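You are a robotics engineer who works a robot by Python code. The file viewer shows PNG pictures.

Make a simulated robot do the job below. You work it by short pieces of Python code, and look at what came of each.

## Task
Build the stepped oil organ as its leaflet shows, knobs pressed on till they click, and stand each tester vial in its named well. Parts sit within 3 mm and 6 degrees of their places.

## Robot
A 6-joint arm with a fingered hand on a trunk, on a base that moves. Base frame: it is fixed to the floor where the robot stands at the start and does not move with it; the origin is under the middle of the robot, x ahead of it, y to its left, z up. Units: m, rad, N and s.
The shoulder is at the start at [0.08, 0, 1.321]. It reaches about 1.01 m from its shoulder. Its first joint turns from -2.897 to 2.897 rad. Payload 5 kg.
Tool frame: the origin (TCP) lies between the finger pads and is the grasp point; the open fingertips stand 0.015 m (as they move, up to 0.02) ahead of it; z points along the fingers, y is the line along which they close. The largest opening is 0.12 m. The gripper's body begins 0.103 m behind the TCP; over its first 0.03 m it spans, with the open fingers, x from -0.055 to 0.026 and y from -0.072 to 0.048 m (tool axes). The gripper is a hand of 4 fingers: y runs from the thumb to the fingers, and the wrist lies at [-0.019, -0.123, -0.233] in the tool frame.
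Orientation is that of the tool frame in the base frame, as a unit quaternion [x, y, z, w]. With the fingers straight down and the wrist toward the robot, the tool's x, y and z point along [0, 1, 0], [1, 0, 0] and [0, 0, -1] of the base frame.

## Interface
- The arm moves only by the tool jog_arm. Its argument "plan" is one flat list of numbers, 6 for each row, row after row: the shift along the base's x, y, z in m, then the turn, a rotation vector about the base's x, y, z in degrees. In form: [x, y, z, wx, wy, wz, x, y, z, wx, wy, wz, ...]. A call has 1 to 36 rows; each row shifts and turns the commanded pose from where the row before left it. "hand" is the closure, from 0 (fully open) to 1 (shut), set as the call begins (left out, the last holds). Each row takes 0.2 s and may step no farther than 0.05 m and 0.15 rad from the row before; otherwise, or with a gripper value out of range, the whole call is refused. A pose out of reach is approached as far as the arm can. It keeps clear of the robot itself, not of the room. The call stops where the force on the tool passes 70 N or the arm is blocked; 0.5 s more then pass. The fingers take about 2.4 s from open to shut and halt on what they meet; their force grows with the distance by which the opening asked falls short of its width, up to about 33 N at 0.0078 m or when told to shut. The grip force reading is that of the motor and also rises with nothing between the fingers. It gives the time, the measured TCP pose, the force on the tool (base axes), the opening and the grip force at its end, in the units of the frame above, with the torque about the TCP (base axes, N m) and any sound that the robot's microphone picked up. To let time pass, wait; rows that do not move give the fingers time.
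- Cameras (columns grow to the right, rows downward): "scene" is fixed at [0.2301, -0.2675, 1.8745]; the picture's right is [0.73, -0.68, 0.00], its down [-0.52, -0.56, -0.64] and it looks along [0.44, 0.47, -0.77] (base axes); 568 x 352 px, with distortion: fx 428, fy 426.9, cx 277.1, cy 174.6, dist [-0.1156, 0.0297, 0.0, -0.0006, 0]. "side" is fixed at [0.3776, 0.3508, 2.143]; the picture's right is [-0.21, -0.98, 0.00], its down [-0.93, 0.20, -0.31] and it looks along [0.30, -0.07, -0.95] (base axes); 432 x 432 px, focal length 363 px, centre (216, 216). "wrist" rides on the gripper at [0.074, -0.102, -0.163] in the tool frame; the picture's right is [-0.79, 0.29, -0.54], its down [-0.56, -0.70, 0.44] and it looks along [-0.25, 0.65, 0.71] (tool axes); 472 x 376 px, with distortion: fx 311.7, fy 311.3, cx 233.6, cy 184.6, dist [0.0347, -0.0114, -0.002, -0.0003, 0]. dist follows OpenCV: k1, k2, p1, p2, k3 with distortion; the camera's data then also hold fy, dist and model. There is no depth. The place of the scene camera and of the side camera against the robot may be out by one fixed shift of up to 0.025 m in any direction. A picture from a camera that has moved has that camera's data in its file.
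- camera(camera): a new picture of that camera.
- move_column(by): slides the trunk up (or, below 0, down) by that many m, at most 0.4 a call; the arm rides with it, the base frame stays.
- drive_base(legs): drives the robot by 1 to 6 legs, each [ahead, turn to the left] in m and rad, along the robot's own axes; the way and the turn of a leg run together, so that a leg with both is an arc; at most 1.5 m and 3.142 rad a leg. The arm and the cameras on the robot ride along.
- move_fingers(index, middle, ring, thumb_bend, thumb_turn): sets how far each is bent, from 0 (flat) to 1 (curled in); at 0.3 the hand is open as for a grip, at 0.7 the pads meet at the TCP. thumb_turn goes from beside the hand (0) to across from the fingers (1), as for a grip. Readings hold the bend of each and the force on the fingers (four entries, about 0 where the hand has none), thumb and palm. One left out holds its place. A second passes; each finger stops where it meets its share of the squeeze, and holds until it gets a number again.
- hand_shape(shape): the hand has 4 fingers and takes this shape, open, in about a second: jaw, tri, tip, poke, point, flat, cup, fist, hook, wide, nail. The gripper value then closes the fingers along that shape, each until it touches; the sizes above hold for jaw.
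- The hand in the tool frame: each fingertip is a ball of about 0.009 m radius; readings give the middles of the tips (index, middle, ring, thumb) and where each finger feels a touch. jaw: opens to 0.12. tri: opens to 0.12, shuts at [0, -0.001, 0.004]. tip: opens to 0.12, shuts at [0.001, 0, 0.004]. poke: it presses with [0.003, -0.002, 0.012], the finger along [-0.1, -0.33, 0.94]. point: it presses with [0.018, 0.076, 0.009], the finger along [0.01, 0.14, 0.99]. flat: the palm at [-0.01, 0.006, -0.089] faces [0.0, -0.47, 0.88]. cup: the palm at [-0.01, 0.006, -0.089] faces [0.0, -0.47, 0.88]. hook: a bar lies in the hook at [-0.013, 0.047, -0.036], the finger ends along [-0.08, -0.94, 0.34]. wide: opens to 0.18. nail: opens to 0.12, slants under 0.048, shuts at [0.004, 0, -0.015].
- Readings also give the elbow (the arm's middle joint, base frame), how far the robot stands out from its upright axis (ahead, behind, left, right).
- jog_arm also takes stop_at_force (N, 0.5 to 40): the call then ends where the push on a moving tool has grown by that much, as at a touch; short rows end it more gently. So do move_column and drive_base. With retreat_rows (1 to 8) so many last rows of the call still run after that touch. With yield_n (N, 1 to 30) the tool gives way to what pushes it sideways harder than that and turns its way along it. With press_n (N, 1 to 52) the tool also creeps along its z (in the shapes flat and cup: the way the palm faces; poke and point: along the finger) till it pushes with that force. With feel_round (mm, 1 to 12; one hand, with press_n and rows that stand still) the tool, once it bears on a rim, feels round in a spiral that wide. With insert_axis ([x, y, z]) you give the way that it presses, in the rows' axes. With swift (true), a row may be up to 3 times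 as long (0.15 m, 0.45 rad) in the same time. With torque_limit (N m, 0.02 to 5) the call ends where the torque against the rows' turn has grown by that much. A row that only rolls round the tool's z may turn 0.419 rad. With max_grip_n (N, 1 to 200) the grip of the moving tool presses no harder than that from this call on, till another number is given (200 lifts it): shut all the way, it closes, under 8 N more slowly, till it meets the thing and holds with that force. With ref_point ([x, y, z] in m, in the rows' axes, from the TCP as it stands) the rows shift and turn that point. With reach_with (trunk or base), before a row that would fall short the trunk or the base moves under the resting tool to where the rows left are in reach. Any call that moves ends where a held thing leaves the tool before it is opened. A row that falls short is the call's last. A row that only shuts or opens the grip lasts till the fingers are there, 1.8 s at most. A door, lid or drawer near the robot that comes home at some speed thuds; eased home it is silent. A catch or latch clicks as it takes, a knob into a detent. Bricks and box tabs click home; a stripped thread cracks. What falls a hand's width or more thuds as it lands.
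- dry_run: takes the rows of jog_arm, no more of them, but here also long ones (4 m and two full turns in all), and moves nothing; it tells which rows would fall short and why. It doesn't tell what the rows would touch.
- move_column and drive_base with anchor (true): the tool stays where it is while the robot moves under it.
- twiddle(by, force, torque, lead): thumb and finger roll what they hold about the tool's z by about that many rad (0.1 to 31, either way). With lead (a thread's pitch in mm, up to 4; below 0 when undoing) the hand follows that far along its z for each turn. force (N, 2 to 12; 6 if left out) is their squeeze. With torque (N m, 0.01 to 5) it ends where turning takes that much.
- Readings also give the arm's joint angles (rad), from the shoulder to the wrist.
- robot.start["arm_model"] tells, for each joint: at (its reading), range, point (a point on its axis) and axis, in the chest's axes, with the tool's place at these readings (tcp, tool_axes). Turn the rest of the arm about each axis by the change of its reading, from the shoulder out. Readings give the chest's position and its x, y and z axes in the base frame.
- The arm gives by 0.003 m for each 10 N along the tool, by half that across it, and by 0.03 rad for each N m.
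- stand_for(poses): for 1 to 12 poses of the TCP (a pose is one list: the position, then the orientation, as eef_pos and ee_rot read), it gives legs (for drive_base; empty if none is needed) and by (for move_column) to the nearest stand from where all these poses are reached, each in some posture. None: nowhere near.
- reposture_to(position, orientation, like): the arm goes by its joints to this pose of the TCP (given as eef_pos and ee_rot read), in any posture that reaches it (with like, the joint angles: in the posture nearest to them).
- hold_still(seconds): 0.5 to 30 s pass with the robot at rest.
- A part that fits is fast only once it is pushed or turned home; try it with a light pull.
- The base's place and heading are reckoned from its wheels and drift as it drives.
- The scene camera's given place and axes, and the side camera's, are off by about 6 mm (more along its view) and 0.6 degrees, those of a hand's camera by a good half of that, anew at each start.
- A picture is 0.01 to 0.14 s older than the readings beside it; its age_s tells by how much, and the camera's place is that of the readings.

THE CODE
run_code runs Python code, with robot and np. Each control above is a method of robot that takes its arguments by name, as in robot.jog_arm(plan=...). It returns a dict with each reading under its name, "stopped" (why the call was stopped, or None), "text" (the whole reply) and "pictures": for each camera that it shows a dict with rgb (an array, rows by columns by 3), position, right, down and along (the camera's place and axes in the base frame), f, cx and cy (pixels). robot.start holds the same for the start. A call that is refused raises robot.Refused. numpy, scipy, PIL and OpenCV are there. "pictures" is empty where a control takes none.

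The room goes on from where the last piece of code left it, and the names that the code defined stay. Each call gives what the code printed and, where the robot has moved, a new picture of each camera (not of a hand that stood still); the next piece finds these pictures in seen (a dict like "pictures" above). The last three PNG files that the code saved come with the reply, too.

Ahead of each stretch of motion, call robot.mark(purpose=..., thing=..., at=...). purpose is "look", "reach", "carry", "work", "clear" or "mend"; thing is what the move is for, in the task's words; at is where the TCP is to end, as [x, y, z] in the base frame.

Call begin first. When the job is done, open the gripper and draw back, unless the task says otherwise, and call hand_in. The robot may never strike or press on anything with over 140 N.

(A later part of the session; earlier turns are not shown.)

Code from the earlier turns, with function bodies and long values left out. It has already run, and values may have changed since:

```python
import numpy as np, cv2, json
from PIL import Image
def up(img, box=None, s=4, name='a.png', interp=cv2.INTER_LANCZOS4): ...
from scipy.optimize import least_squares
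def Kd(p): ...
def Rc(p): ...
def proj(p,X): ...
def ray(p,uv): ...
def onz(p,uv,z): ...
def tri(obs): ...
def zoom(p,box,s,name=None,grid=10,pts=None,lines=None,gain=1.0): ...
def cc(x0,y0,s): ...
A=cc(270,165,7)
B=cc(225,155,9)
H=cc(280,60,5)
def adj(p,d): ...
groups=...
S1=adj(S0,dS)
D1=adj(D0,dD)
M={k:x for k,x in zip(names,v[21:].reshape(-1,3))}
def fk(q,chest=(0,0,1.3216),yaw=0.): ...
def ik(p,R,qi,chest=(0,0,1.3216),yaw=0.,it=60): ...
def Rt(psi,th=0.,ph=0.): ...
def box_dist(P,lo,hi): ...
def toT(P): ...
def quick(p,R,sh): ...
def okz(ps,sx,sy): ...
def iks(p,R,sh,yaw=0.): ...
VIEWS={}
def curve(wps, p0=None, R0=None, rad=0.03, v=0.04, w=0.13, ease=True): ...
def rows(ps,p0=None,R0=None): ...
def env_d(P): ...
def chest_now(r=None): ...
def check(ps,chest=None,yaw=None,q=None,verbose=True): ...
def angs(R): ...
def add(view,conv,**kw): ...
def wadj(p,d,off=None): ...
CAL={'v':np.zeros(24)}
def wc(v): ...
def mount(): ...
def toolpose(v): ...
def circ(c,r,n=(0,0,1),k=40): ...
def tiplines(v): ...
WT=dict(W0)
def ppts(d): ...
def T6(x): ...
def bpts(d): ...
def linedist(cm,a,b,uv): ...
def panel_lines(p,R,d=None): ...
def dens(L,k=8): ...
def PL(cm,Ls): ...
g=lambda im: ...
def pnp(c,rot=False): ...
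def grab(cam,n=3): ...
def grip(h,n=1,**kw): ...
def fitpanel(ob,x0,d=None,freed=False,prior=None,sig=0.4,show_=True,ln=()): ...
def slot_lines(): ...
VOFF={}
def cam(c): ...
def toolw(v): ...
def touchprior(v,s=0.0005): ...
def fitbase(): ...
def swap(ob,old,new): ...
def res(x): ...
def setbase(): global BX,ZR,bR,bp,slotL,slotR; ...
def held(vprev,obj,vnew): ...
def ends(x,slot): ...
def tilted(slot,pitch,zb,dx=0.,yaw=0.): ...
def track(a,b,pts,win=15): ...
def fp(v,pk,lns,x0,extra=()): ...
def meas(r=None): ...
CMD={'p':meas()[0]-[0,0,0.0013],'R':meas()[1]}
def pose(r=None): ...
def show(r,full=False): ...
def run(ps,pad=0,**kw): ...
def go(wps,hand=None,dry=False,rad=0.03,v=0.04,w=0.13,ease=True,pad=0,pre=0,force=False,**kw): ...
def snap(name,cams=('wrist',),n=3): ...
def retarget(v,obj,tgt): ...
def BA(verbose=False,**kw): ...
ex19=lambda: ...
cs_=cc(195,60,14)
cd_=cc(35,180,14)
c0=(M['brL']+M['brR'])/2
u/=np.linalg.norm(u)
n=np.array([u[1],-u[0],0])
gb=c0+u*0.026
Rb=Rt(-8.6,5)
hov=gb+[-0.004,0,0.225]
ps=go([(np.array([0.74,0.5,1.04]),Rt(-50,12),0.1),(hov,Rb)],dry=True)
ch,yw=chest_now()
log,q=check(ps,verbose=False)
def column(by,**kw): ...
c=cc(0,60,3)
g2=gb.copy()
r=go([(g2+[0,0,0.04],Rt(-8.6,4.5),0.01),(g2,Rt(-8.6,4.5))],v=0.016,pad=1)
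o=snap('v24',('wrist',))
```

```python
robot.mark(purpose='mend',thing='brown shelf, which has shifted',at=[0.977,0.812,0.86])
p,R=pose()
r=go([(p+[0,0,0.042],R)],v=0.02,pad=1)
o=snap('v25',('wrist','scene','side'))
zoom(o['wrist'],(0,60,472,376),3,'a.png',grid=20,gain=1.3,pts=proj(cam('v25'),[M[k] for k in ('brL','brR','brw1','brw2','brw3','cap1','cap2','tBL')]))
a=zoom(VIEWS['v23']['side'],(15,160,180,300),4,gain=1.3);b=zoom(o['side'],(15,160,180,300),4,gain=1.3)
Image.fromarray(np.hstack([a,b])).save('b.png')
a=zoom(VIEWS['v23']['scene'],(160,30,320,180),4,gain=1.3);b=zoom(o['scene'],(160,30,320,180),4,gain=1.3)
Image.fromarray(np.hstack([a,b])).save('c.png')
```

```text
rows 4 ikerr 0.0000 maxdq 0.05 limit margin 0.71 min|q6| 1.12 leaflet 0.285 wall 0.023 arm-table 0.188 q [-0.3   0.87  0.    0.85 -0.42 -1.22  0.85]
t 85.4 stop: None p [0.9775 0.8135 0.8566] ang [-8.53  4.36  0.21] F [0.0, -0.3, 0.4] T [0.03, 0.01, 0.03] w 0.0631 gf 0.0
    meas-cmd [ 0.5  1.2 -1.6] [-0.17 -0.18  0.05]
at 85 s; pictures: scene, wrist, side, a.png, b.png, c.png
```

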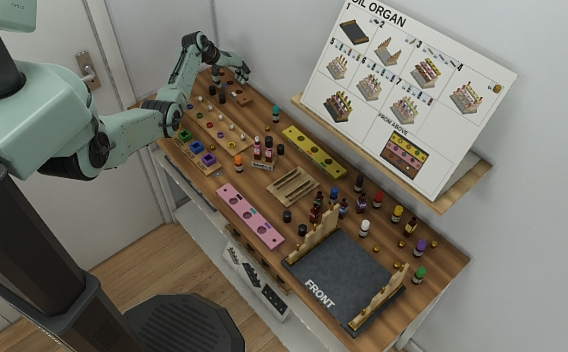

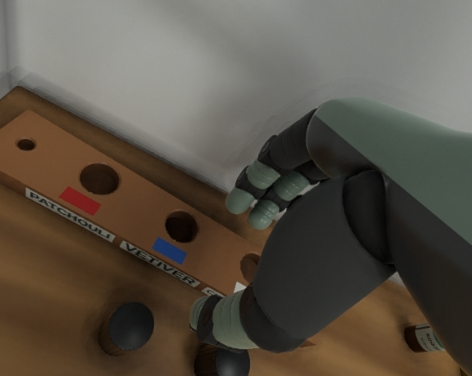

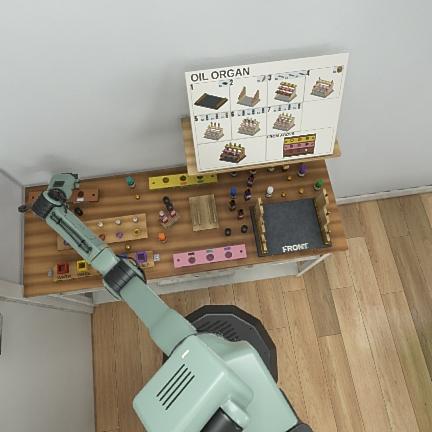

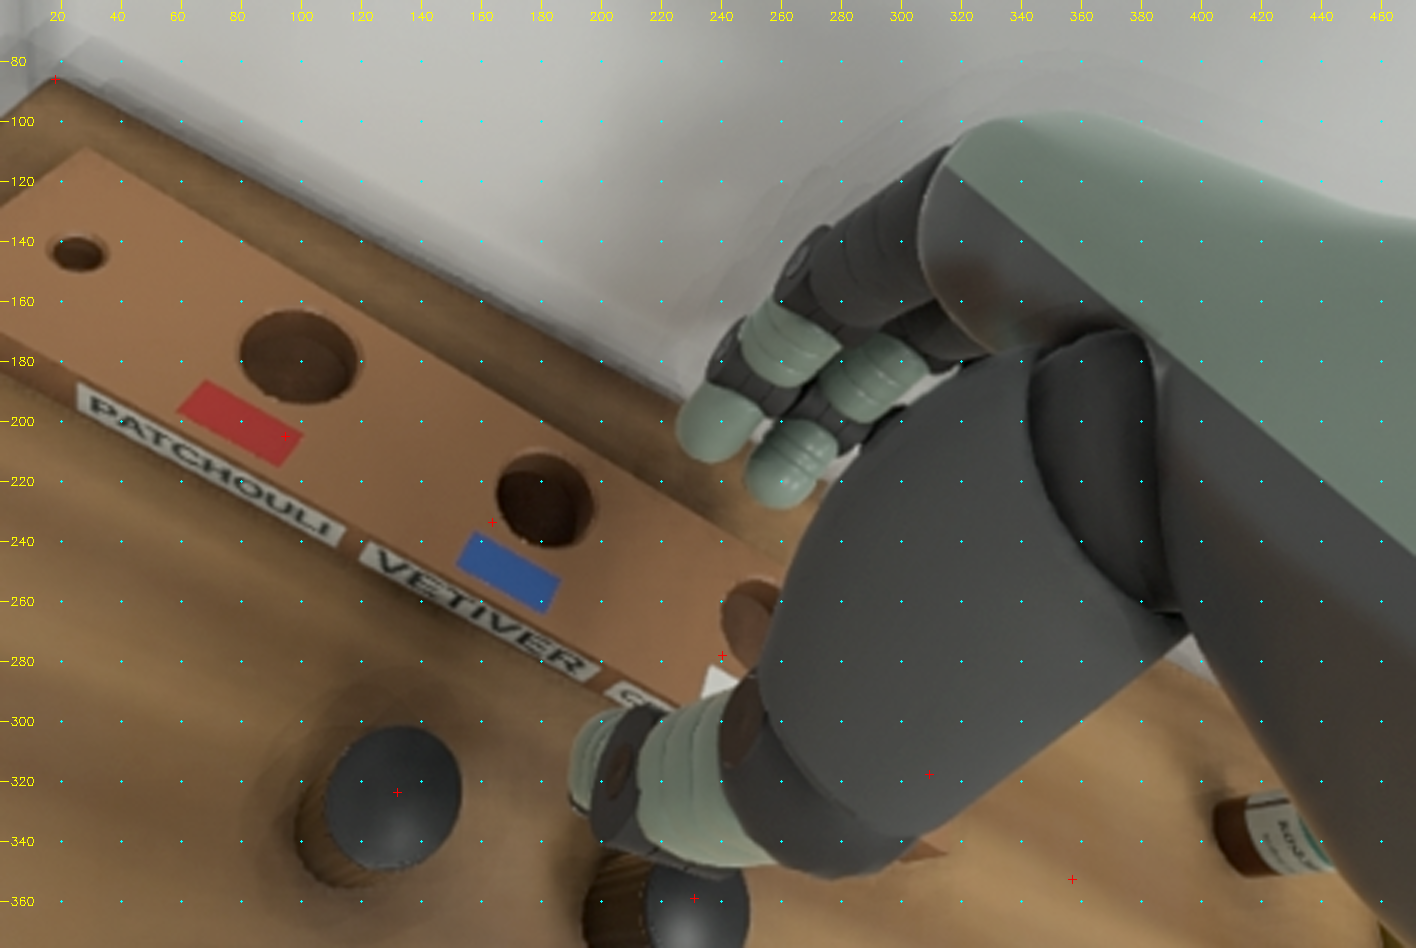

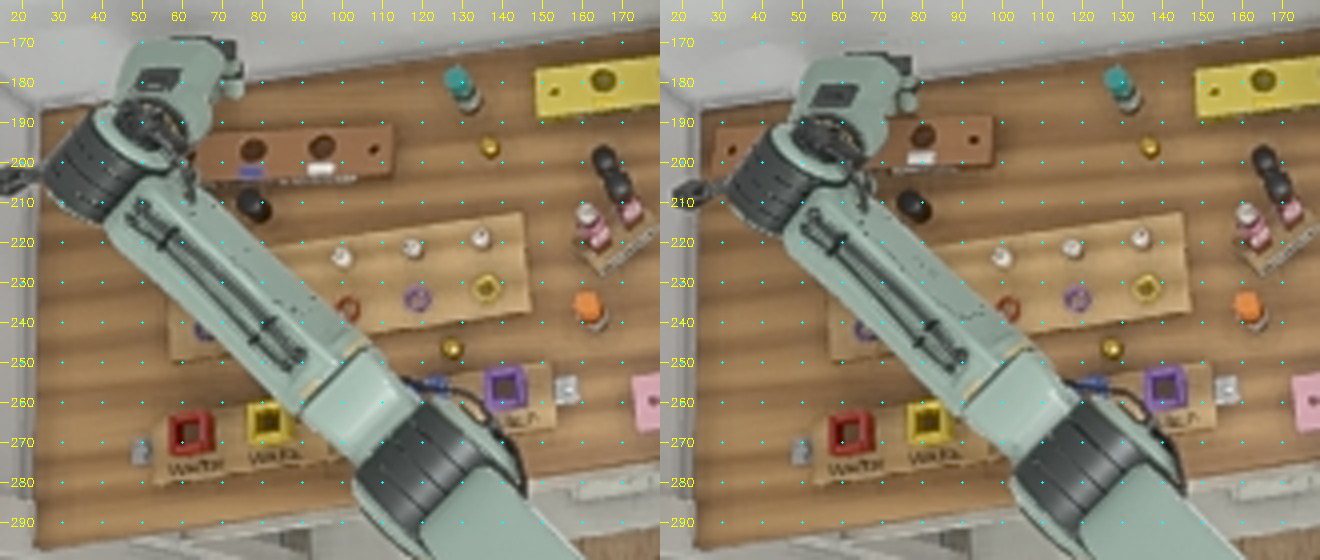

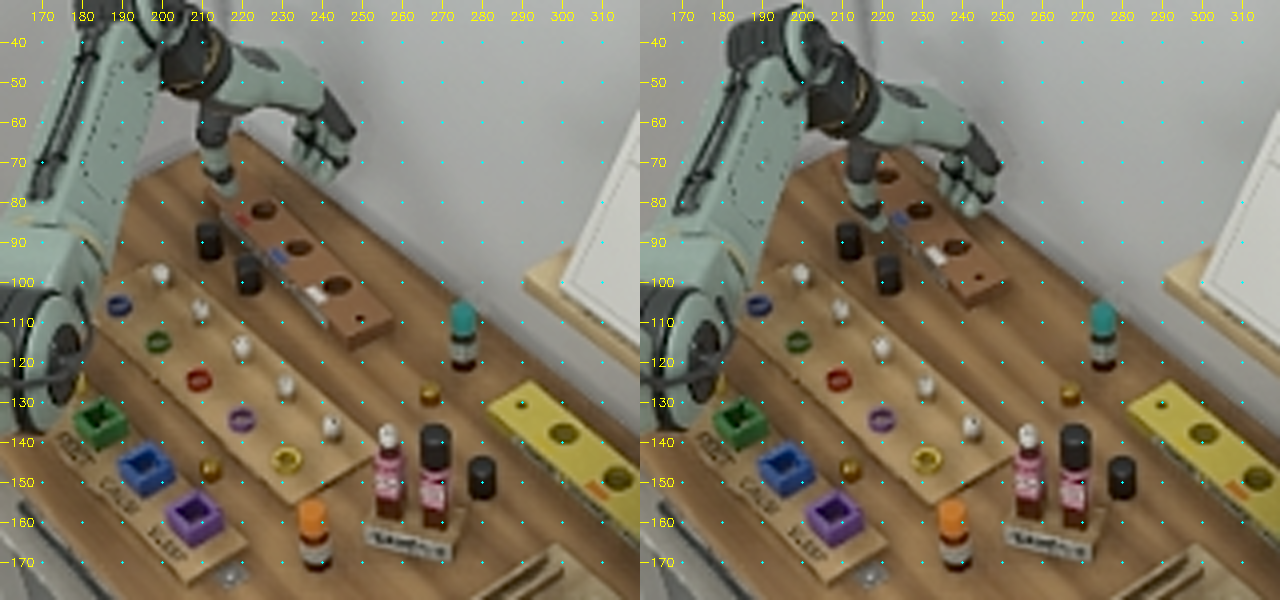

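```python
for k in ('brL','brR','brw1','brw2','brw3','brFR','brBR'): pass
SH=dict(hL=(0,0.118,0),hR=(0,-0.118,0),w1=(0.006,0.068,0),w2=(0.006,0,0),w3=(0.006,-0.068,0),BL=(0.025,0.136,0),BR=(0.025,-0.136,0),FL=(-0.025,0.136,0),FR=(-0.025,-0.136,0))
for k in ('BL','BR','FL','FR'): SH[k+'0']=SH[k][:2]+(-0.018,)
def fitobj(P,ob,x0,ln=(),prior=None,sig=0.4,quiet=False):
    def res(x):
        p,R=T6(x); Q={k:p+R@np.array(v) for k,v in P.items()}
        r=[np.concatenate([proj(cm,Q[k])[0]-uv for cm,k,uv in ob])/sig,[linedist(cm,Q[a],Q[b],uv)/sig for cm,a,b,uv in ln]]
        if prior is not None: r.append(prior(x))
        return np.concatenate(r)
    sol=least_squares(res,x0,loss='soft_l1',x_scale=0.01)
    sd=np.sqrt(np.diag(np.linalg.pinv(sol.jac.T@sol.jac)))
    if not quiet: print('p',sol.x[:3],'ypr',np.round(np.degrees(sol.x[3:6]),2),'sd mm',np.round(sd[:3]*1000,1),np.round(np.degrees(sd[3:6]),2),'res',np.round(sol.fun*sig,1))
    return sol.x
def shelf_lines(p,R):
    Q={k:p+R@np.array(v) for k,v in SH.items()}
    return [[Q[k] for k in ('BL','BR','FR','FL','BL')],[Q['FL0'],Q['FR0']]]+[circ(Q[k],0.0055,R[:,2],16) for k in ('hL','hR')]+[circ(Q[k],0.0135,R[:,2],20) for k in ('w1','w2','w3')]
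flat=lambda z:(lambda x:np.array([(x[2]-z)/0.0005,x[4]/0.001,x[5]/0.001]))
c=cc(0,60,3); add('v25',c,cap1=(394,797),tBL=(57,76)); BA()
W=cam('v25'); db=cc(15,160,4)
xb=fitobj(SH,[(W,'hL',c(78,252)),(W,'w1',c(300,356)),(W,'w2',c(545,499)),(W,'BL',c(85,146)),(D1,'hR',db(313,140)),(D1,'w3',db(263,136))],[0.99,0.84,0.8177,-0.15,0,0],prior=flat(0.8177))
zoom(VIEWS['v25']['wrist'],(0,60,472,376),3,'a.png',grid=0,gain=1.3,lines=PL(W,shelf_lines(*T6(xb))))
p_,R_=T6(xb)
for k in ('cap1','cap2','tBL'): print(k,(M[k]-p_)@R_)
print('wall',toT(p_),toT(M['tBL']))
```

```text
cost 110.8 hand-eye [-0.0004  0.0018 -0.0003 -0.0087 -0.0024 -0.0002] sd [0.0006 0.0007 0.0015 0.0012 0.0013 0.0011] drift [-0.0004  0.0026 -0.0006] intr [-0. -0. -0.]
D 56 rms 0.25  [('pR3', [0.1, -0.9])]
S 62 rms 0.19  []
v0 12 rms 0.23 [-0.  -0.   0.1  0.   0.1 -0. ] []
v1 11 rms 0.25 [ 0.   0.   0.7  0.  -0.3  0. ] []
v15 2 rms 0.29 [-0.3 -0.2 -0.3 -0.1  0.2 -0. ] []
v16 13 rms 0.27 [ 0.2 -0.6 -0.1  0.5 -0.1 -0.3] []
v19 13 rms 0.14 [ 0.  -0.6 -0.2  0.1  0.1 -0. ] []
v2 12 rms 0.20 [ 0.2  0.5  0.4 -0.  -0.2  0.2] []
v21 4 rms 0.66 [ 0.7 -0.1 -0.2  0.1 -0.   0.4] [('white', [-1.7, 0.3])]
v22 11 rms 0.19 [-0.5  0.5 -0.9  0.2  0.1 -0.6] []
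v23 6 rms 0.04 [-0.   0.1 -0.  -0.1  0.  -0.1] []
v25 2 rms 0.06 [ 0.1 -0.1  0.  -0.   0.   0.1] []
v3 23 rms 0.16 [-0.1 -0.3  0.6 -0.6  0.  -0.2] []
v4 14 rms 0.26 [-1.   0.9  0.5 -0.3 -0.1  0.6] []
v6 6 rms 0.37 [ 0.8 -0.  -0.4 -0.  -0.  -0.3] [('green', [-1.0, 0.4])]
v7 4 rms 0.25 [-0.  -0.1 -0.2  0.   0.2  0. ] []
p [0.9956 0.842  0.8171] ypr [-9.19  0.   -0.01] sd mm [0.5 0.2 0.5] [0.22 0.06 0.06] res [ 0.1 -0.   0.2 -0.3  0.2  0.3 -0.7 -0.1  0.2  0.1 -0.   0.2 -0.4  0.  -0.1]
cap1 [-0.0723  0.0009  0.0123]
cap2 [-0.0644 -0.0637  0.0123]
tBL [ 0.0514  0.1629 -0.0171]
wall [0.9517 0.8913 0.8171] [1.0206 1.0475 0.8   ]
at 85 s; pictures: a.png
```

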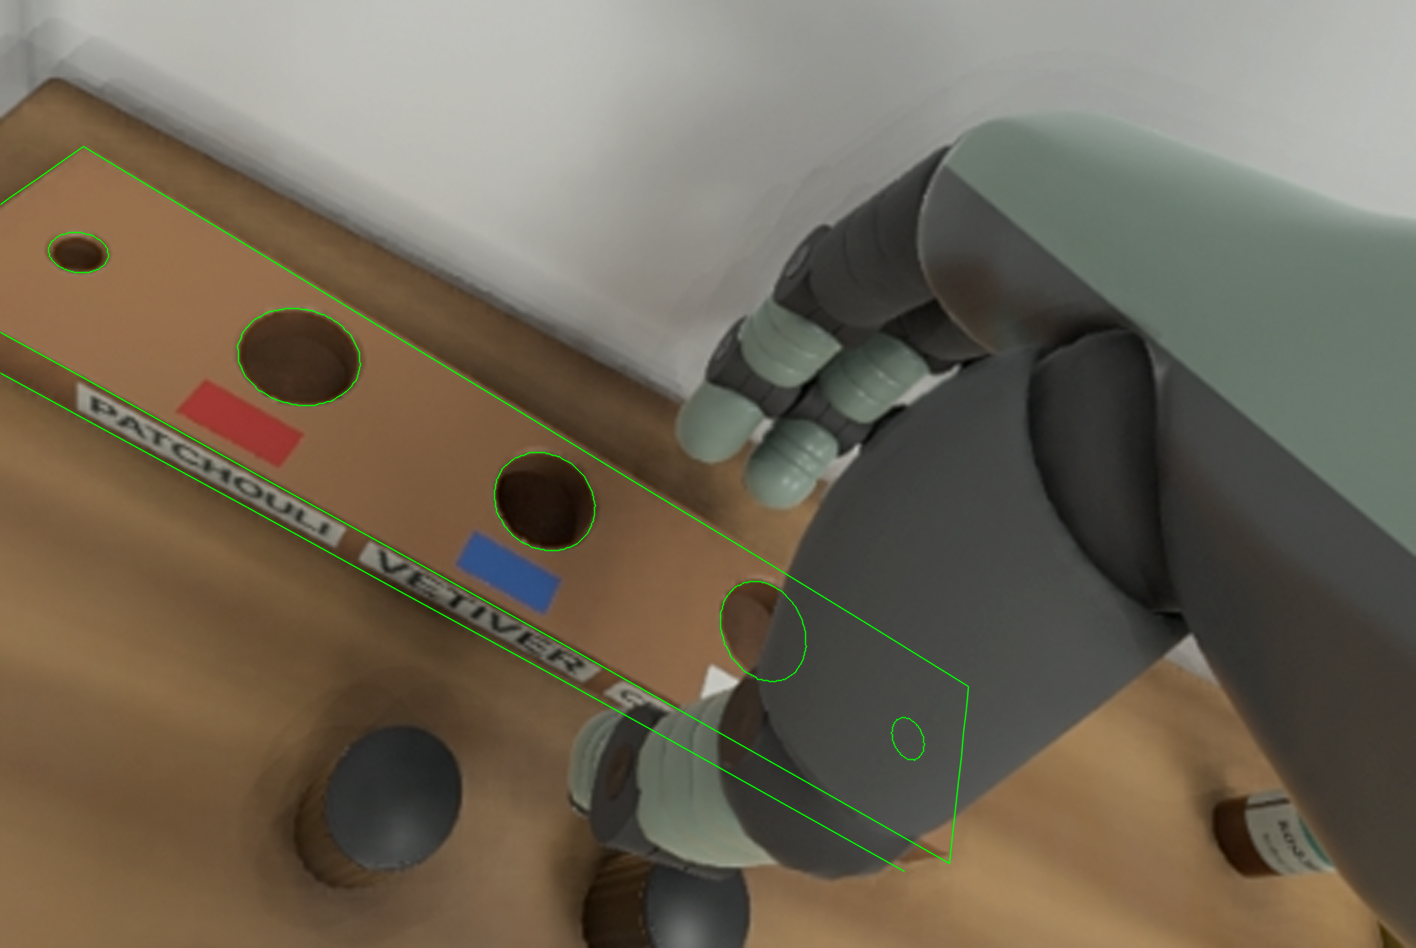

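```python
print('wall at leaflet shelf',toT(onz(S1,H(1062,530),M['lsFR'][2])),toT(M['lsFR']),toT(M['lsFL']))
gb=p_+R_@np.array([-0.0005,0.007,0]); gb[2]=0.8162; Rb=Rt(-9.2,4.5,1); print(gb)
CMD['p']+=np.array([0,0.0005,-0.001])
robot.mark(purpose='reach',thing='brown shelf',at=gb.tolist())
ch,yw=chest_now(); log,q=check([pose()],ch-[0,0,0.09],yw); check(curve([(gb+[0,0,0.03],Rb),(gb,Rb)],v=0.01),ch-[0,0,0.09],yw,q)
r=column(-0.09,anchor=True)
r=go([(gb+[0,0,0.028],Rb)],v=0.02,hand=0.505,force=True)
o=snap('v26',('wrist',)); VOFF['v26']=VOFF['v25']
zoom(o['wrist'],(0,60,472,376),3,'a.png',grid=0,gain=1.3,lines=PL(cam('v26'),shelf_lines(*T6(xb)))); print(r['fingertips'])
```

```text
wall at leaflet shelf [ 1.019  -0.0894  1.1336] [ 0.8181 -0.087   1.1336] [0.8192 0.3896 1.1336]
[0.9962 0.849  0.8162]
rows 1 ikerr 0.0000 maxdq 0.20 limit margin 0.58 min|q6| 1.43 leaflet 0.300 wall 0.023 arm-table 0.130 q [-0.3   0.9   0.    1.05 -0.4  -1.43  0.76]
rows 10 ikerr 0.0000 maxdq 0.06 limit margin 0.59 min|q6| 1.21 leaflet 0.297 wall 0.007 arm-table 0.133 q [-0.34  1.02  0.    0.68 -0.46 -1.21  0.91]
t 87.3 stop: None p [0.9773 0.8125 0.8571] ang [-8.67  4.42  0.25] F [-0.4, -0.1, 0.2] T [-0.02, 0.01, -0.01] w 0.0629 gf 0.0
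    meas-cmd [ 0.3 -0.4 -0.1] [0.2313, 0.3694, 1.2199]
rows 4 ikerr 0.0000 maxdq 0.10 limit margin 0.60 min|q6| 1.27 leaflet 0.298 wall 0.007 arm-table 0.136 q [-0.33  1.03  0.    0.75 -0.44 -1.27  0.87]
t 88.6 stop: None p [0.9935 0.8493 0.8434] ang [-9.82  4.38  1.83] F [-10.6, -2.5, 1.8] T [0.1, -0.56, -0.46] w 0.058 gf 0.1
    touch : [None, [-0.0142, 0.0744, -0.0402], None, None]
    meas-cmd [-2.8  0.3 -0.8] [-0.25 -0.8  -0.69]
[[0.0067, 0.039, 0.0039], [-0.0154, 0.0346, 0.0031], [-0.035, 0.039, -0.0007], [0.0007, -0.0398, 0.0031]]
at 89 s; pictures: scene, wrist, side, a.png
```

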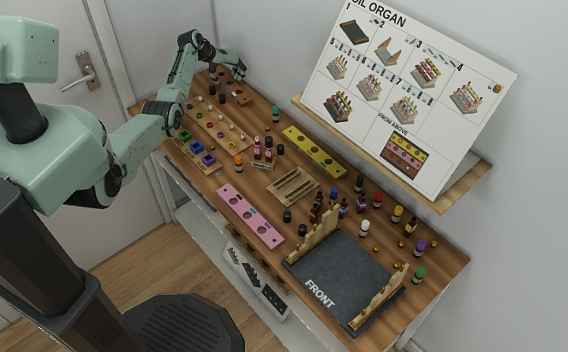

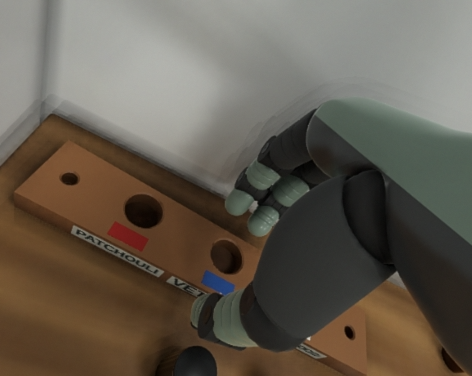

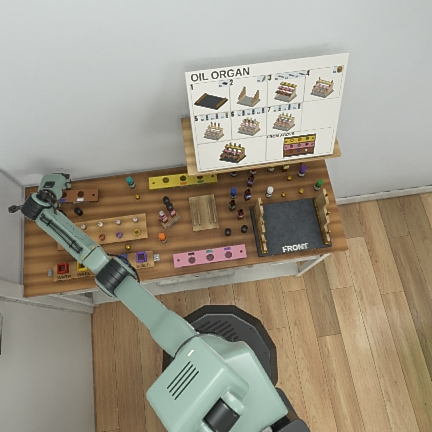

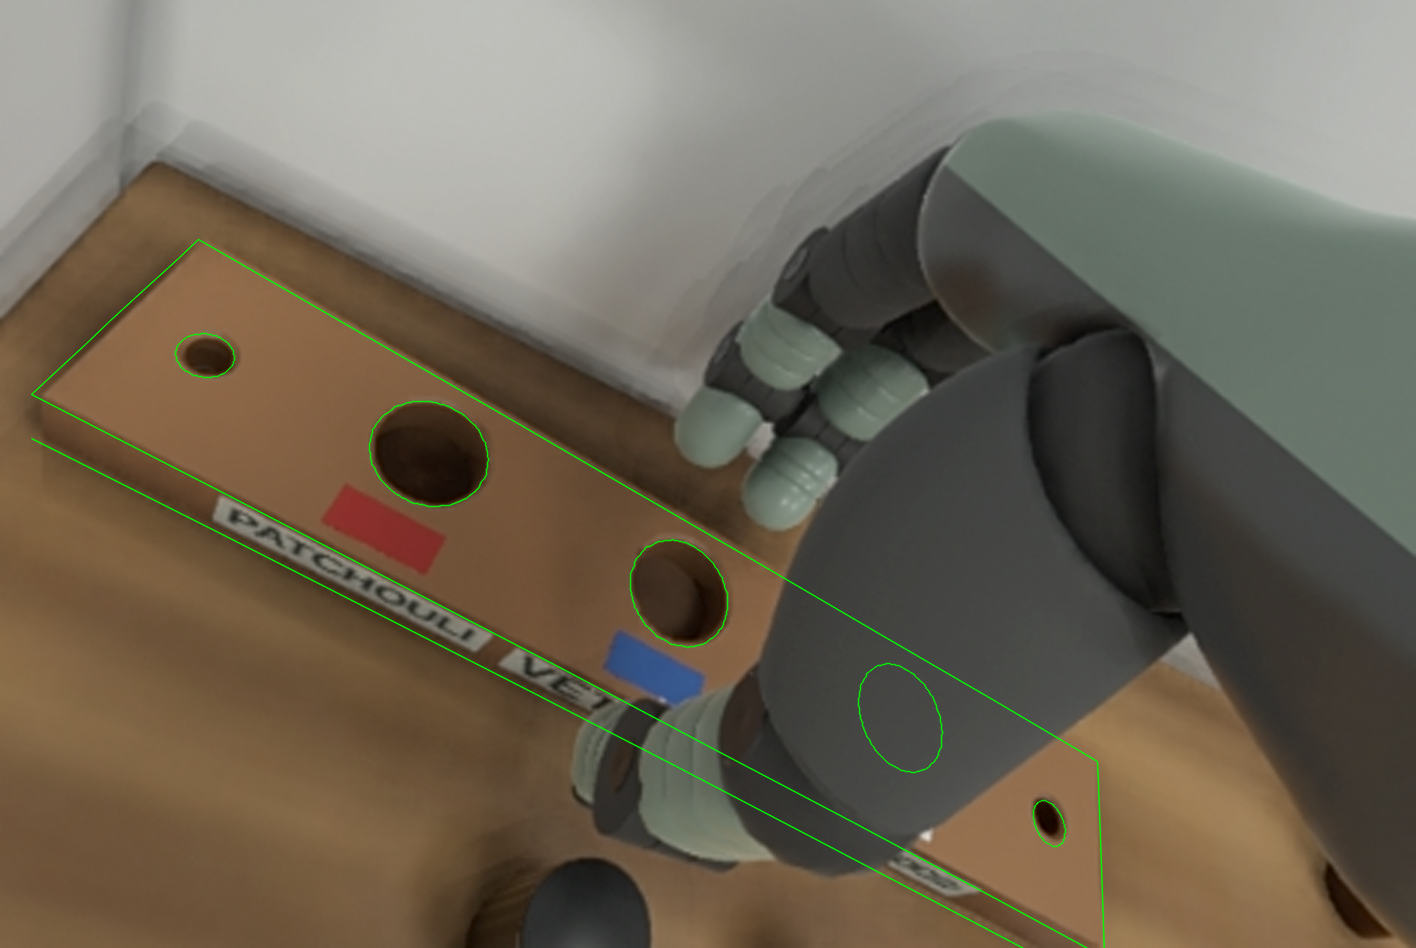

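```python
WTc=wadj(WT,CAL['v'][15:21])
def onplane(cm,uv,ax,val):
    v=ray(cm,uv)[0]; return cm['position']+v*(val-cm['position'][ax])/v[ax]
print('thumb IP, MCP at 0.77',onplane(WTc,(215,288),0,0.010),onplane(WTc,(250,288),0,0.013),' at shut',onplane(WTc,(221,269),0,0.010),onplane(WTc,(250,272),0,0.013),' at .5',onplane(WTc,(206,315),0,0.010),onplane(WTc,(247,305),0,0.013))
print('index DIP, PIP at .5',onplane(WTc,(242,178),0,0.017),onplane(WTc,(265,147),0,0.018),' open',onplane(WTc,(246,160),0,0.017),onplane(WTc,(266,147),0,0.018))
gb=p_+R_@np.array([-0.0215,0.017,0]); gb[2]=0.8150; Rb=Rt(-8.7,4,2.5); print(gb)
robot.mark(purpose='mend',thing='brown shelf, close to the wall',at=gb.tolist())
r=go([(np.r_[gb[:2],0.853],Rb)],v=0.015)
r=show(robot.move_fingers(index=0.373,middle=0.373,ring=0.373,thumb_bend=0.66)); print(r['fingertips'],r['finger forces'])
o=snap('v27',('wrist','scene')); VOFF['v27']=VOFF['v25']
zoom(o['wrist'],(0,60,472,376),3,'a.png',grid=0,gain=1.3,lines=PL(cam('v27'),shelf_lines(*T6(xb))))
zoom(o['scene'],(185,35,265,115),12,'b.png',gain=1.4)
pw,Rw=toolw('v27'); print([np.round((pw+Rw@np.array(t)-p_)@R_,4) for t in r['fingertips']])
```

```text
thumb IP, MCP at 0.77 [ 0.01   -0.0362 -0.0165] [ 0.013  -0.0472 -0.0567]  at shut [ 0.01   -0.0246 -0.0155] [ 0.013  -0.0388 -0.0531]  at .5 [ 0.01   -0.0508 -0.0172] [ 0.013  -0.0547 -0.0579]
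index DIP, PIP at .5 [ 0.017   0.0454 -0.0125] [ 0.018   0.0607 -0.0344]  open [ 0.017   0.07   -0.0062] [ 0.018   0.0593 -0.036 ]
[0.9771 0.8622 0.815 ]
rows 2 ikerr 0.0000 maxdq 0.05 limit margin 0.69 min|q6| 1.29 leaflet 0.305 wall 0.018 arm-table 0.164 q [-0.37  1.    0.    0.82 -0.48 -1.32  0.88]
t 89.5 stop: None p [0.9774 0.8615 0.8521] ang [-9.02  3.9   2.86] F [0.0, -0.3, 0.4] T [0.02, -0.02, 0.0] w 0.0607 gf 0.1
    meas-cmd [ 0.3 -0.7 -0.9] [-0.15 -0.34 -0.34]
t 90.4 stop: None p [0.9771 0.8615 0.8521] ang [-8.94  3.87  2.77] F [0.9, 0.3, 0.6] T [0.01, 0.01, 0.0] w 0.0605 gf 0.1
    mean force : [-0.07, 0.28, 0.17]
[[0.0084, 0.0581, 0.0045], [-0.0146, 0.0586, 0.0059], [-0.0357, 0.0573, 0.0008], [0.0018, -0.0163, 0.0036]] [0.0, 0.1, 0.0, 0.1, 0.1, 0.0]
[array([0.0369, 0.025 , 0.0339]), array([0.0376, 0.0022, 0.031 ]), array([ 0.0362, -0.0192,  0.0345]), array([-0.0374,  0.0183,  0.0307])]
at 90 s; pictures: scene, wrist, side, a.png, b.png
```

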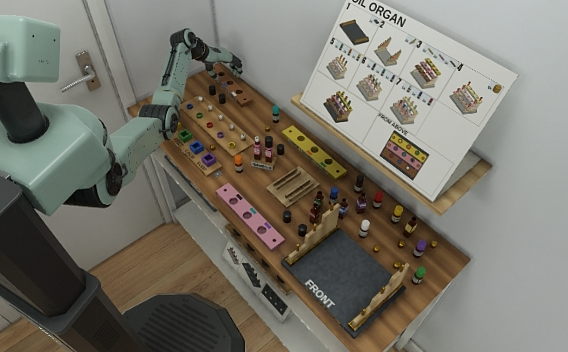

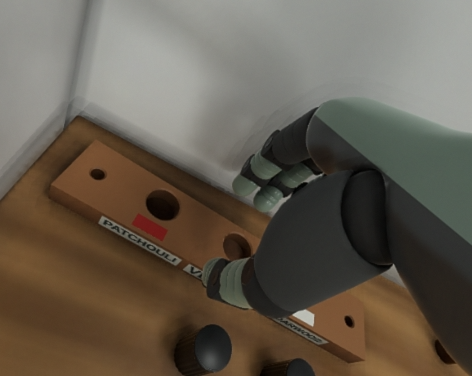

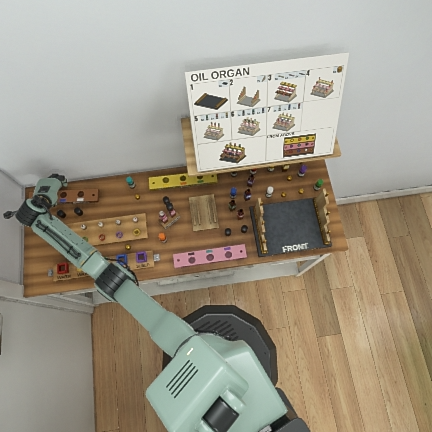

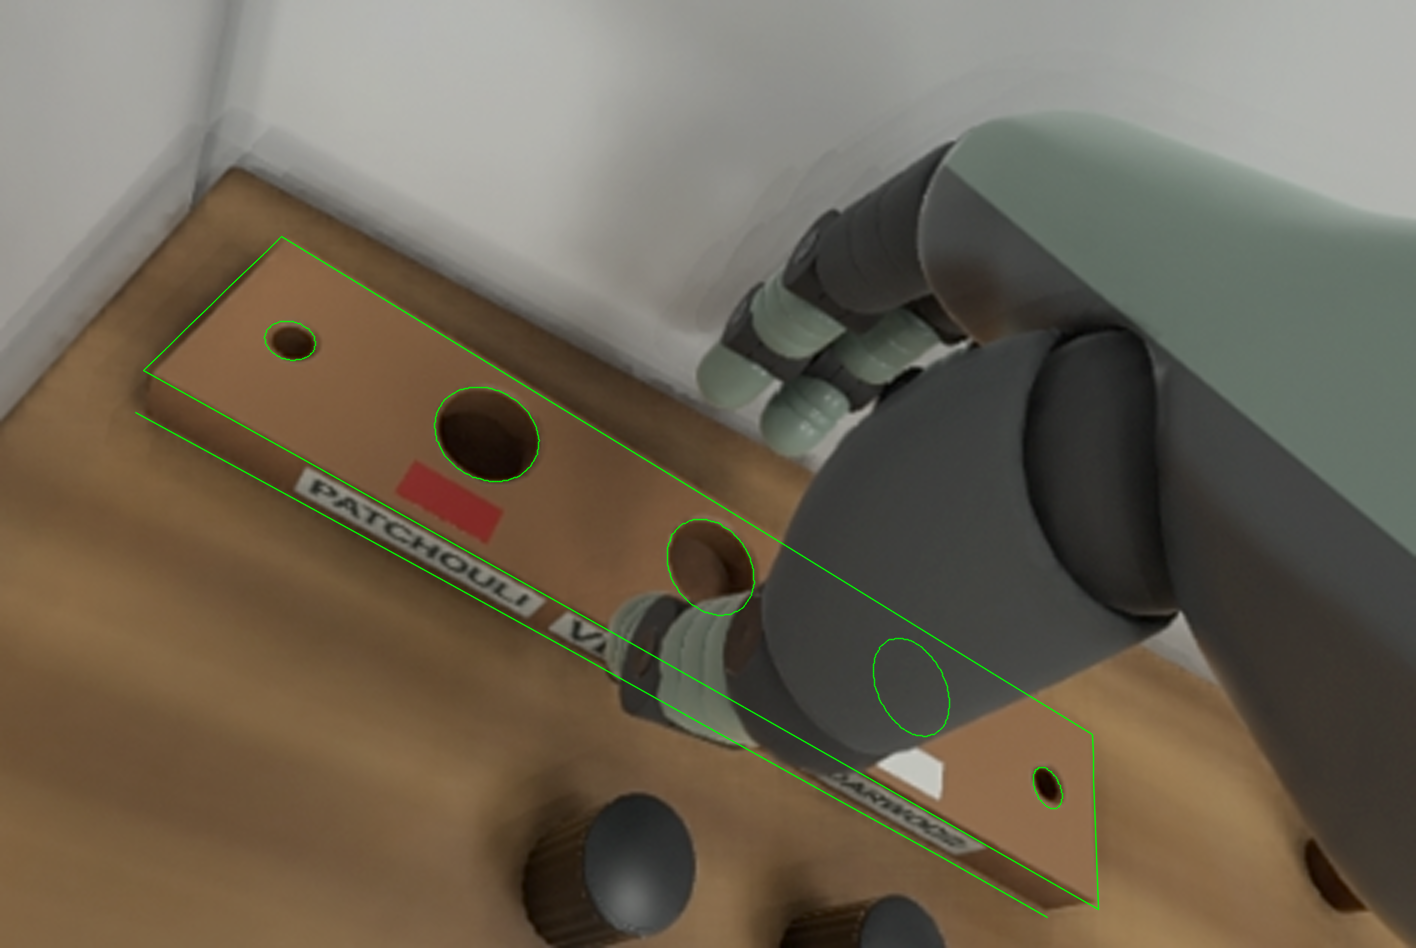

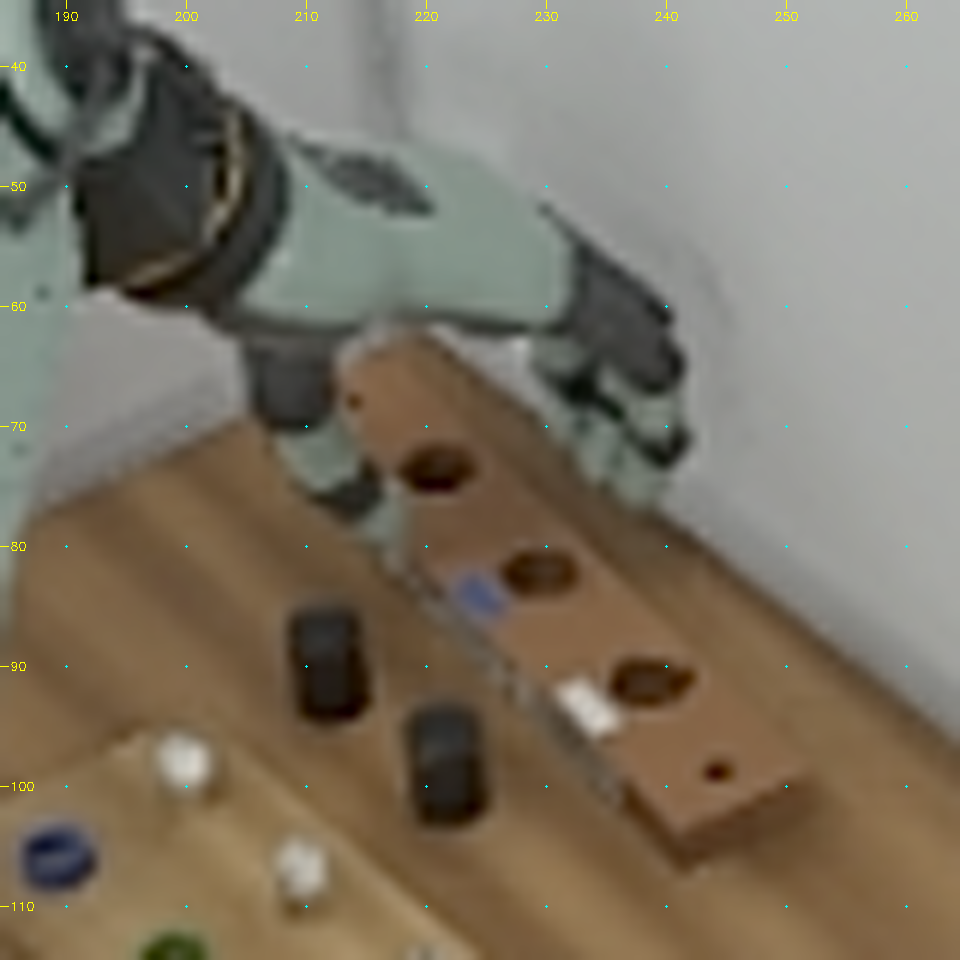

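```python
robot.mark(purpose='reach',thing='brown shelf',at=[0.977,0.862,0.814])
p,R=pose()
r=go([(p+[0,0,-0.0385],R)],v=0.005,ease=False,stop_at_force=3)
print(r['finger forces'])
o=snap('v28',('wrist',)); VOFF['v28']=VOFF['v25']
zoom(o['wrist'],(0,60,472,376),3,'a.png',grid=0,gain=1.3,lines=PL(cam('v28'),shelf_lines(*T6(xb))),pts=proj(cam('v28'),[M['cap1'],M['cap2']]))
pw,Rw=toolw('v28'); print([np.round((pw+Rw@np.array(t)-p_)@R_,4) for t in r['fingertips']])
```

```text
rows 8 ikerr 0.0000 maxdq 0.02 limit margin 0.70 min|q6| 1.23 leaflet 0.314 wall 0.028 arm-table 0.149 q [-0.37  0.98  0.    0.75 -0.49 -1.23  0.93]
t 92.8 stop: stopped in row 8: the force on the tool changed by as much as was asked; the commanded pose now lies on the row's line, as far along as the tool got p [0.9772 0.8628 0.8156] ang [-8.94  3.83  2.75] F [-0.5, -0.3, -0.9] T [-0.03, 0.01, -0.02] w 0.0574 gf 0.1
    meas-cmd [0. 0. 0.] [0. 0. 0.]
[0.1, 0.0, 0.1, 0.0, 0.0, 0.1]
[array([ 0.0379,  0.0262, -0.0035]), array([ 0.0375,  0.0035, -0.0056]), array([ 0.036 , -0.0179, -0.002 ]), array([-0.0351,  0.0208, -0.0044])]
at 93 s; pictures: scene, wrist, side, a.png
```

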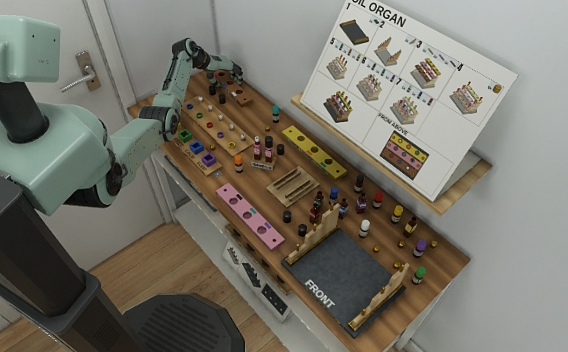

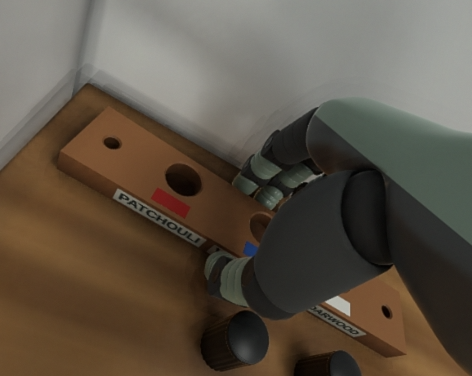

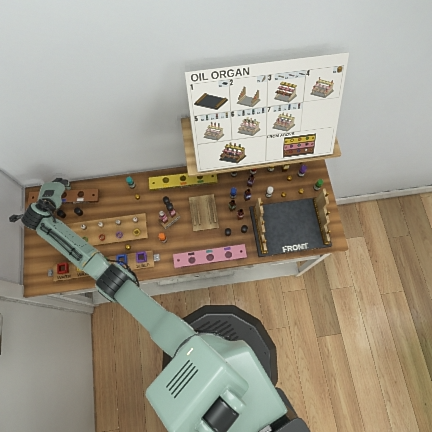

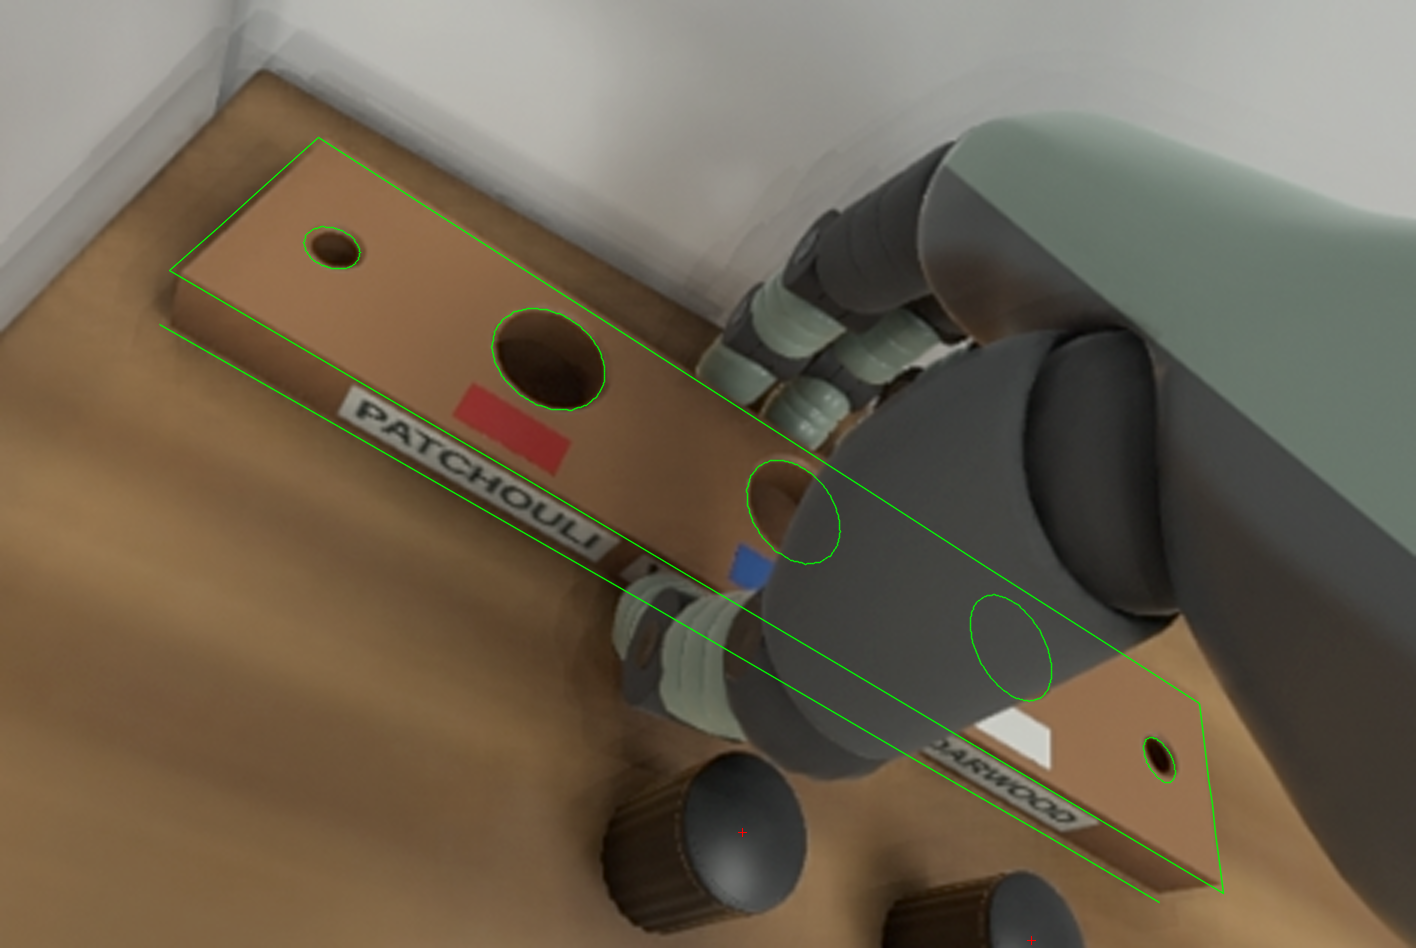

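```python
p,R=pose()
r=go([(p+[0,0,-0.0012],R)],ease=False,max_grip_n=24)
r=show(robot.move_fingers(index=0.44,middle=0.44,ring=0.44,thumb_bend=0.73)); print(r['finger forces'],r['fingertips'],r['bend'])
o=snap('v29',('wrist',)); VOFF['v29']=VOFF['v25']
zoom(o['wrist'],(0,60,472,376),3,'a.png',grid=0,gain=1.3,lines=PL(cam('v29'),shelf_lines(*T6(xb))),pts=proj(cam('v29'),[M['cap1'],M['cap2']]))
pw,Rw=toolw('v29'); print([np.round((pw+Rw@np.array(t)-p_)@R_,4) for t in r.get('touch',[]) if t is not None])
```

```text
rows 1 ikerr 0.0000 maxdq 0.02 limit margin 0.70 min|q6| 1.23 leaflet 0.316 wall 0.029 arm-table 0.150 q [-0.38  0.98  0.    0.74 -0.5  -1.23  0.94]
t 93.5 stop: None p [0.9774 0.863  0.8157] ang [-8.95  3.85  2.76] F [0.7, -0.6, 1.0] T [0.03, 0.0, -0.04] w 0.058 gf 0.0
    meas-cmd [0.2 0.1 1.3] [ 0.01 -0.02 -0.  ]
t 94.6 stop: None p [0.9769 0.8631 0.8174] ang [-8.68  4.16  2.79] F [1.3, 1.4, 4.0] T [0.07, 0.03, 0.04] w 0.0487 gf 21.7
    mean force : [0.08, 0.15, 1.25]
    touch : [[0.0088, 0.0466, 0.0051], [-0.0153, 0.0447, 0.0045], [-0.0362, 0.0423, 0.0], [0.0049, -0.0041, 0.0036]]
[8.3, 7.9, 6.5, 0.1, 21.9, 0.0] [[0.0078, 0.0534, 0.005], [-0.0147, 0.0512, 0.0045], [-0.0369, 0.047, 0.0003], [0.0056, -0.0111, 0.0043]] [0.41, 0.42, 0.44, 0.74, 1.0]
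[array([ 0.0249,  0.0272, -0.0019]), array([ 0.0232,  0.0031, -0.0031]), array([ 0.0208, -0.018 , -0.0003]), array([-0.0257,  0.023 , -0.0031])]
at 95 s; pictures: scene, wrist, side, a.png
```

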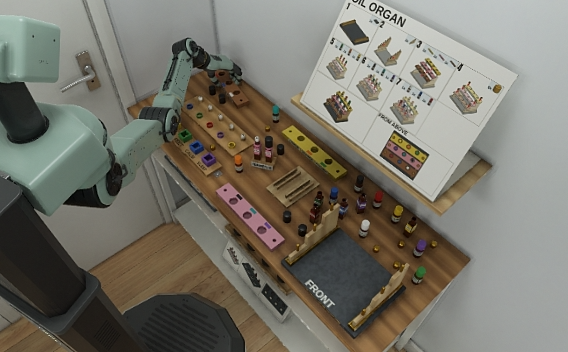

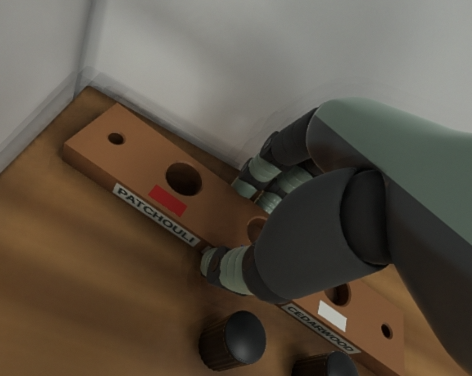

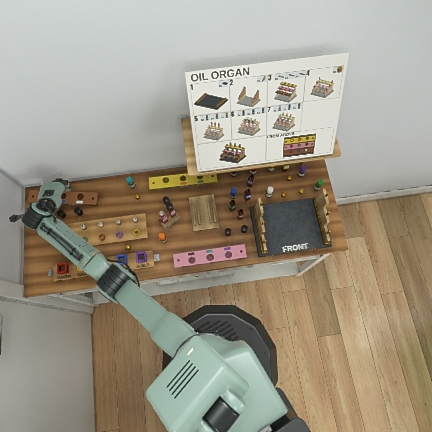

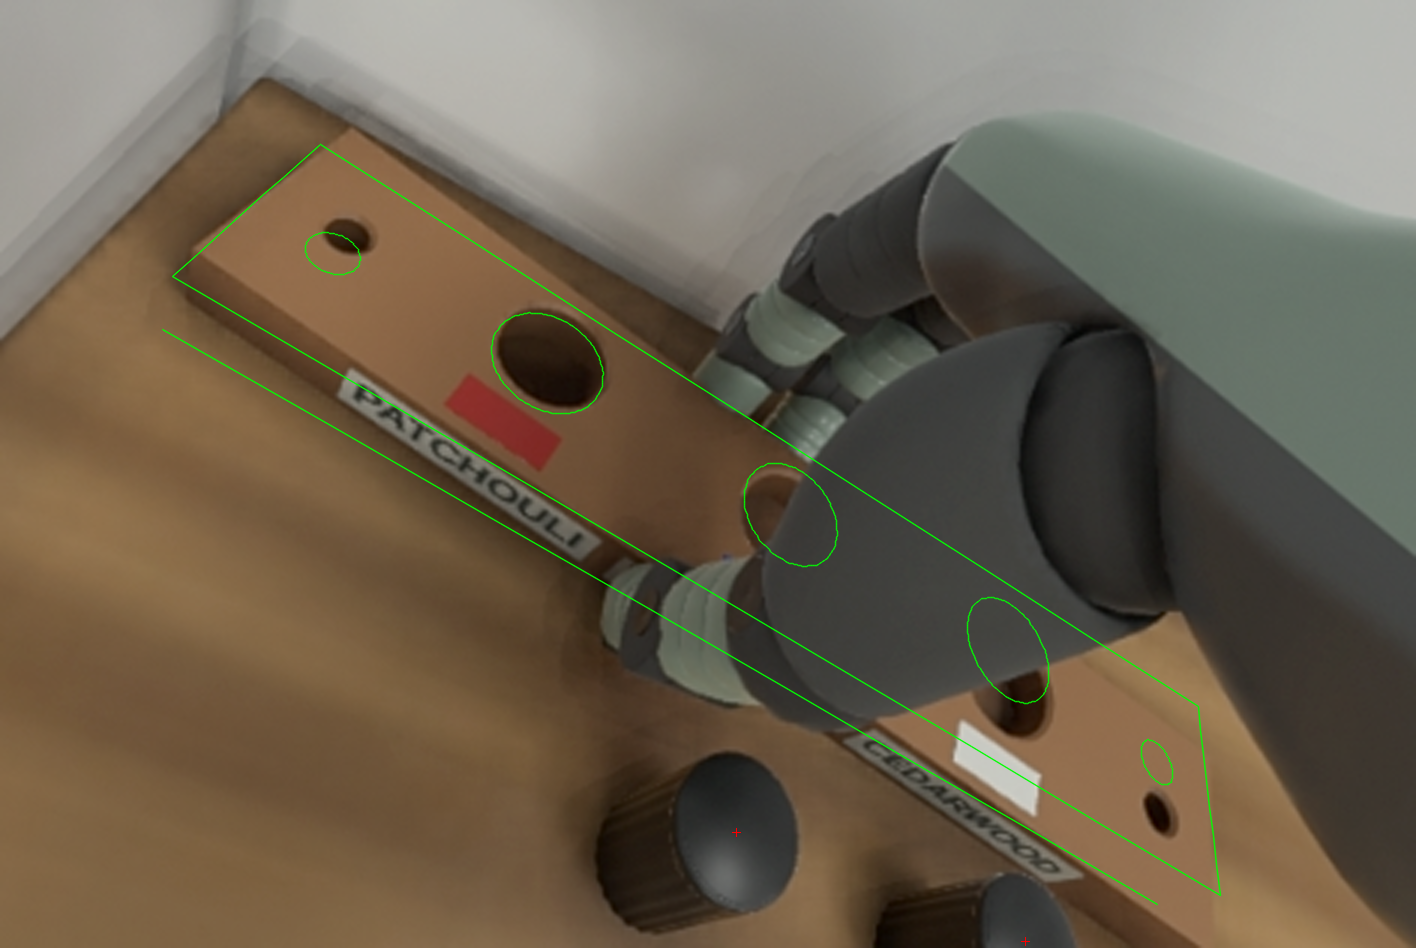

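```python
r=show(robot.move_fingers(thumb_turn=1.0)); print(r['finger forces'],r['fingertips'],r['bend'])
robot.mark(purpose='carry',thing='brown shelf',at=[0.62,0.02,0.875])
p,R=pose()
r=go([(p+[-0.002,0,0.02],R,0.01),(p+[-0.012,0,0.045],R)],v=0.012); print(r['finger forces'],r['fingertips'])
o=snap('v30',('wrist','scene')); VOFF['v30']=VOFF['v25']
zoom(o['wrist'],(0,60,472,376),3,'a.png',grid=0,gain=1.3)
```

```text
t 95.9 stop: None p [0.9761 0.8621 0.8165] ang [-8.61  3.86  2.55] F [-0.4, -1.1, 2.0] T [0.0, 0.07, 0.1] w 0.0505 gf 13.2
    mean force : [0.32, 0.51, 2.89]
    touch : [[0.0076, 0.0469, 0.0036], [-0.0136, 0.0456, 0.0054], [-0.0363, 0.0431, -0.0001], [0.0008, -0.0046, 0.0062]]
[4.3, 4.1, 3.3, 0.0, 13.5, 0.0] [[0.0065, 0.0542, 0.0036], [-0.0145, 0.0521, 0.0045], [-0.0368, 0.0498, 0.0002], [0.0003, -0.0108, 0.0036]] [0.4, 0.41, 0.43, 0.72, 1.0]
rows 6 ikerr 0.0000 maxdq 0.05 limit margin 0.64 min|q6| 1.24 leaflet 0.316 wall 0.029 arm-table 0.151 q [-0.39  0.97  0.    0.9  -0.49 -1.37  0.87]
t 97.6 stop: None p [0.9657 0.8625 0.8604] ang [-8.68  3.96  2.68] F [0.1, 1.0, -1.3] T [0.04, 0.06, 0.02] w 0.0497 gf 13.0
    touch : [[0.0088, 0.0471, 0.0037], [-0.0135, 0.0467, 0.0051], None, [-0.003, -0.0021, 0.0037]]
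    meas-cmd [ 0.5 -0.4  1. ] [0.14 0.05 0.27]
[7.7, 5.6, 0.0, 0.0, 13.5, 0.0] [[0.0085, 0.0531, 0.0051], [-0.0142, 0.0525, 0.0044], [-0.0351, 0.0562, -0.0003], [-0.0015, -0.0109, 0.0038]]
at 98 s; pictures: scene, wrist, side, a.png
```

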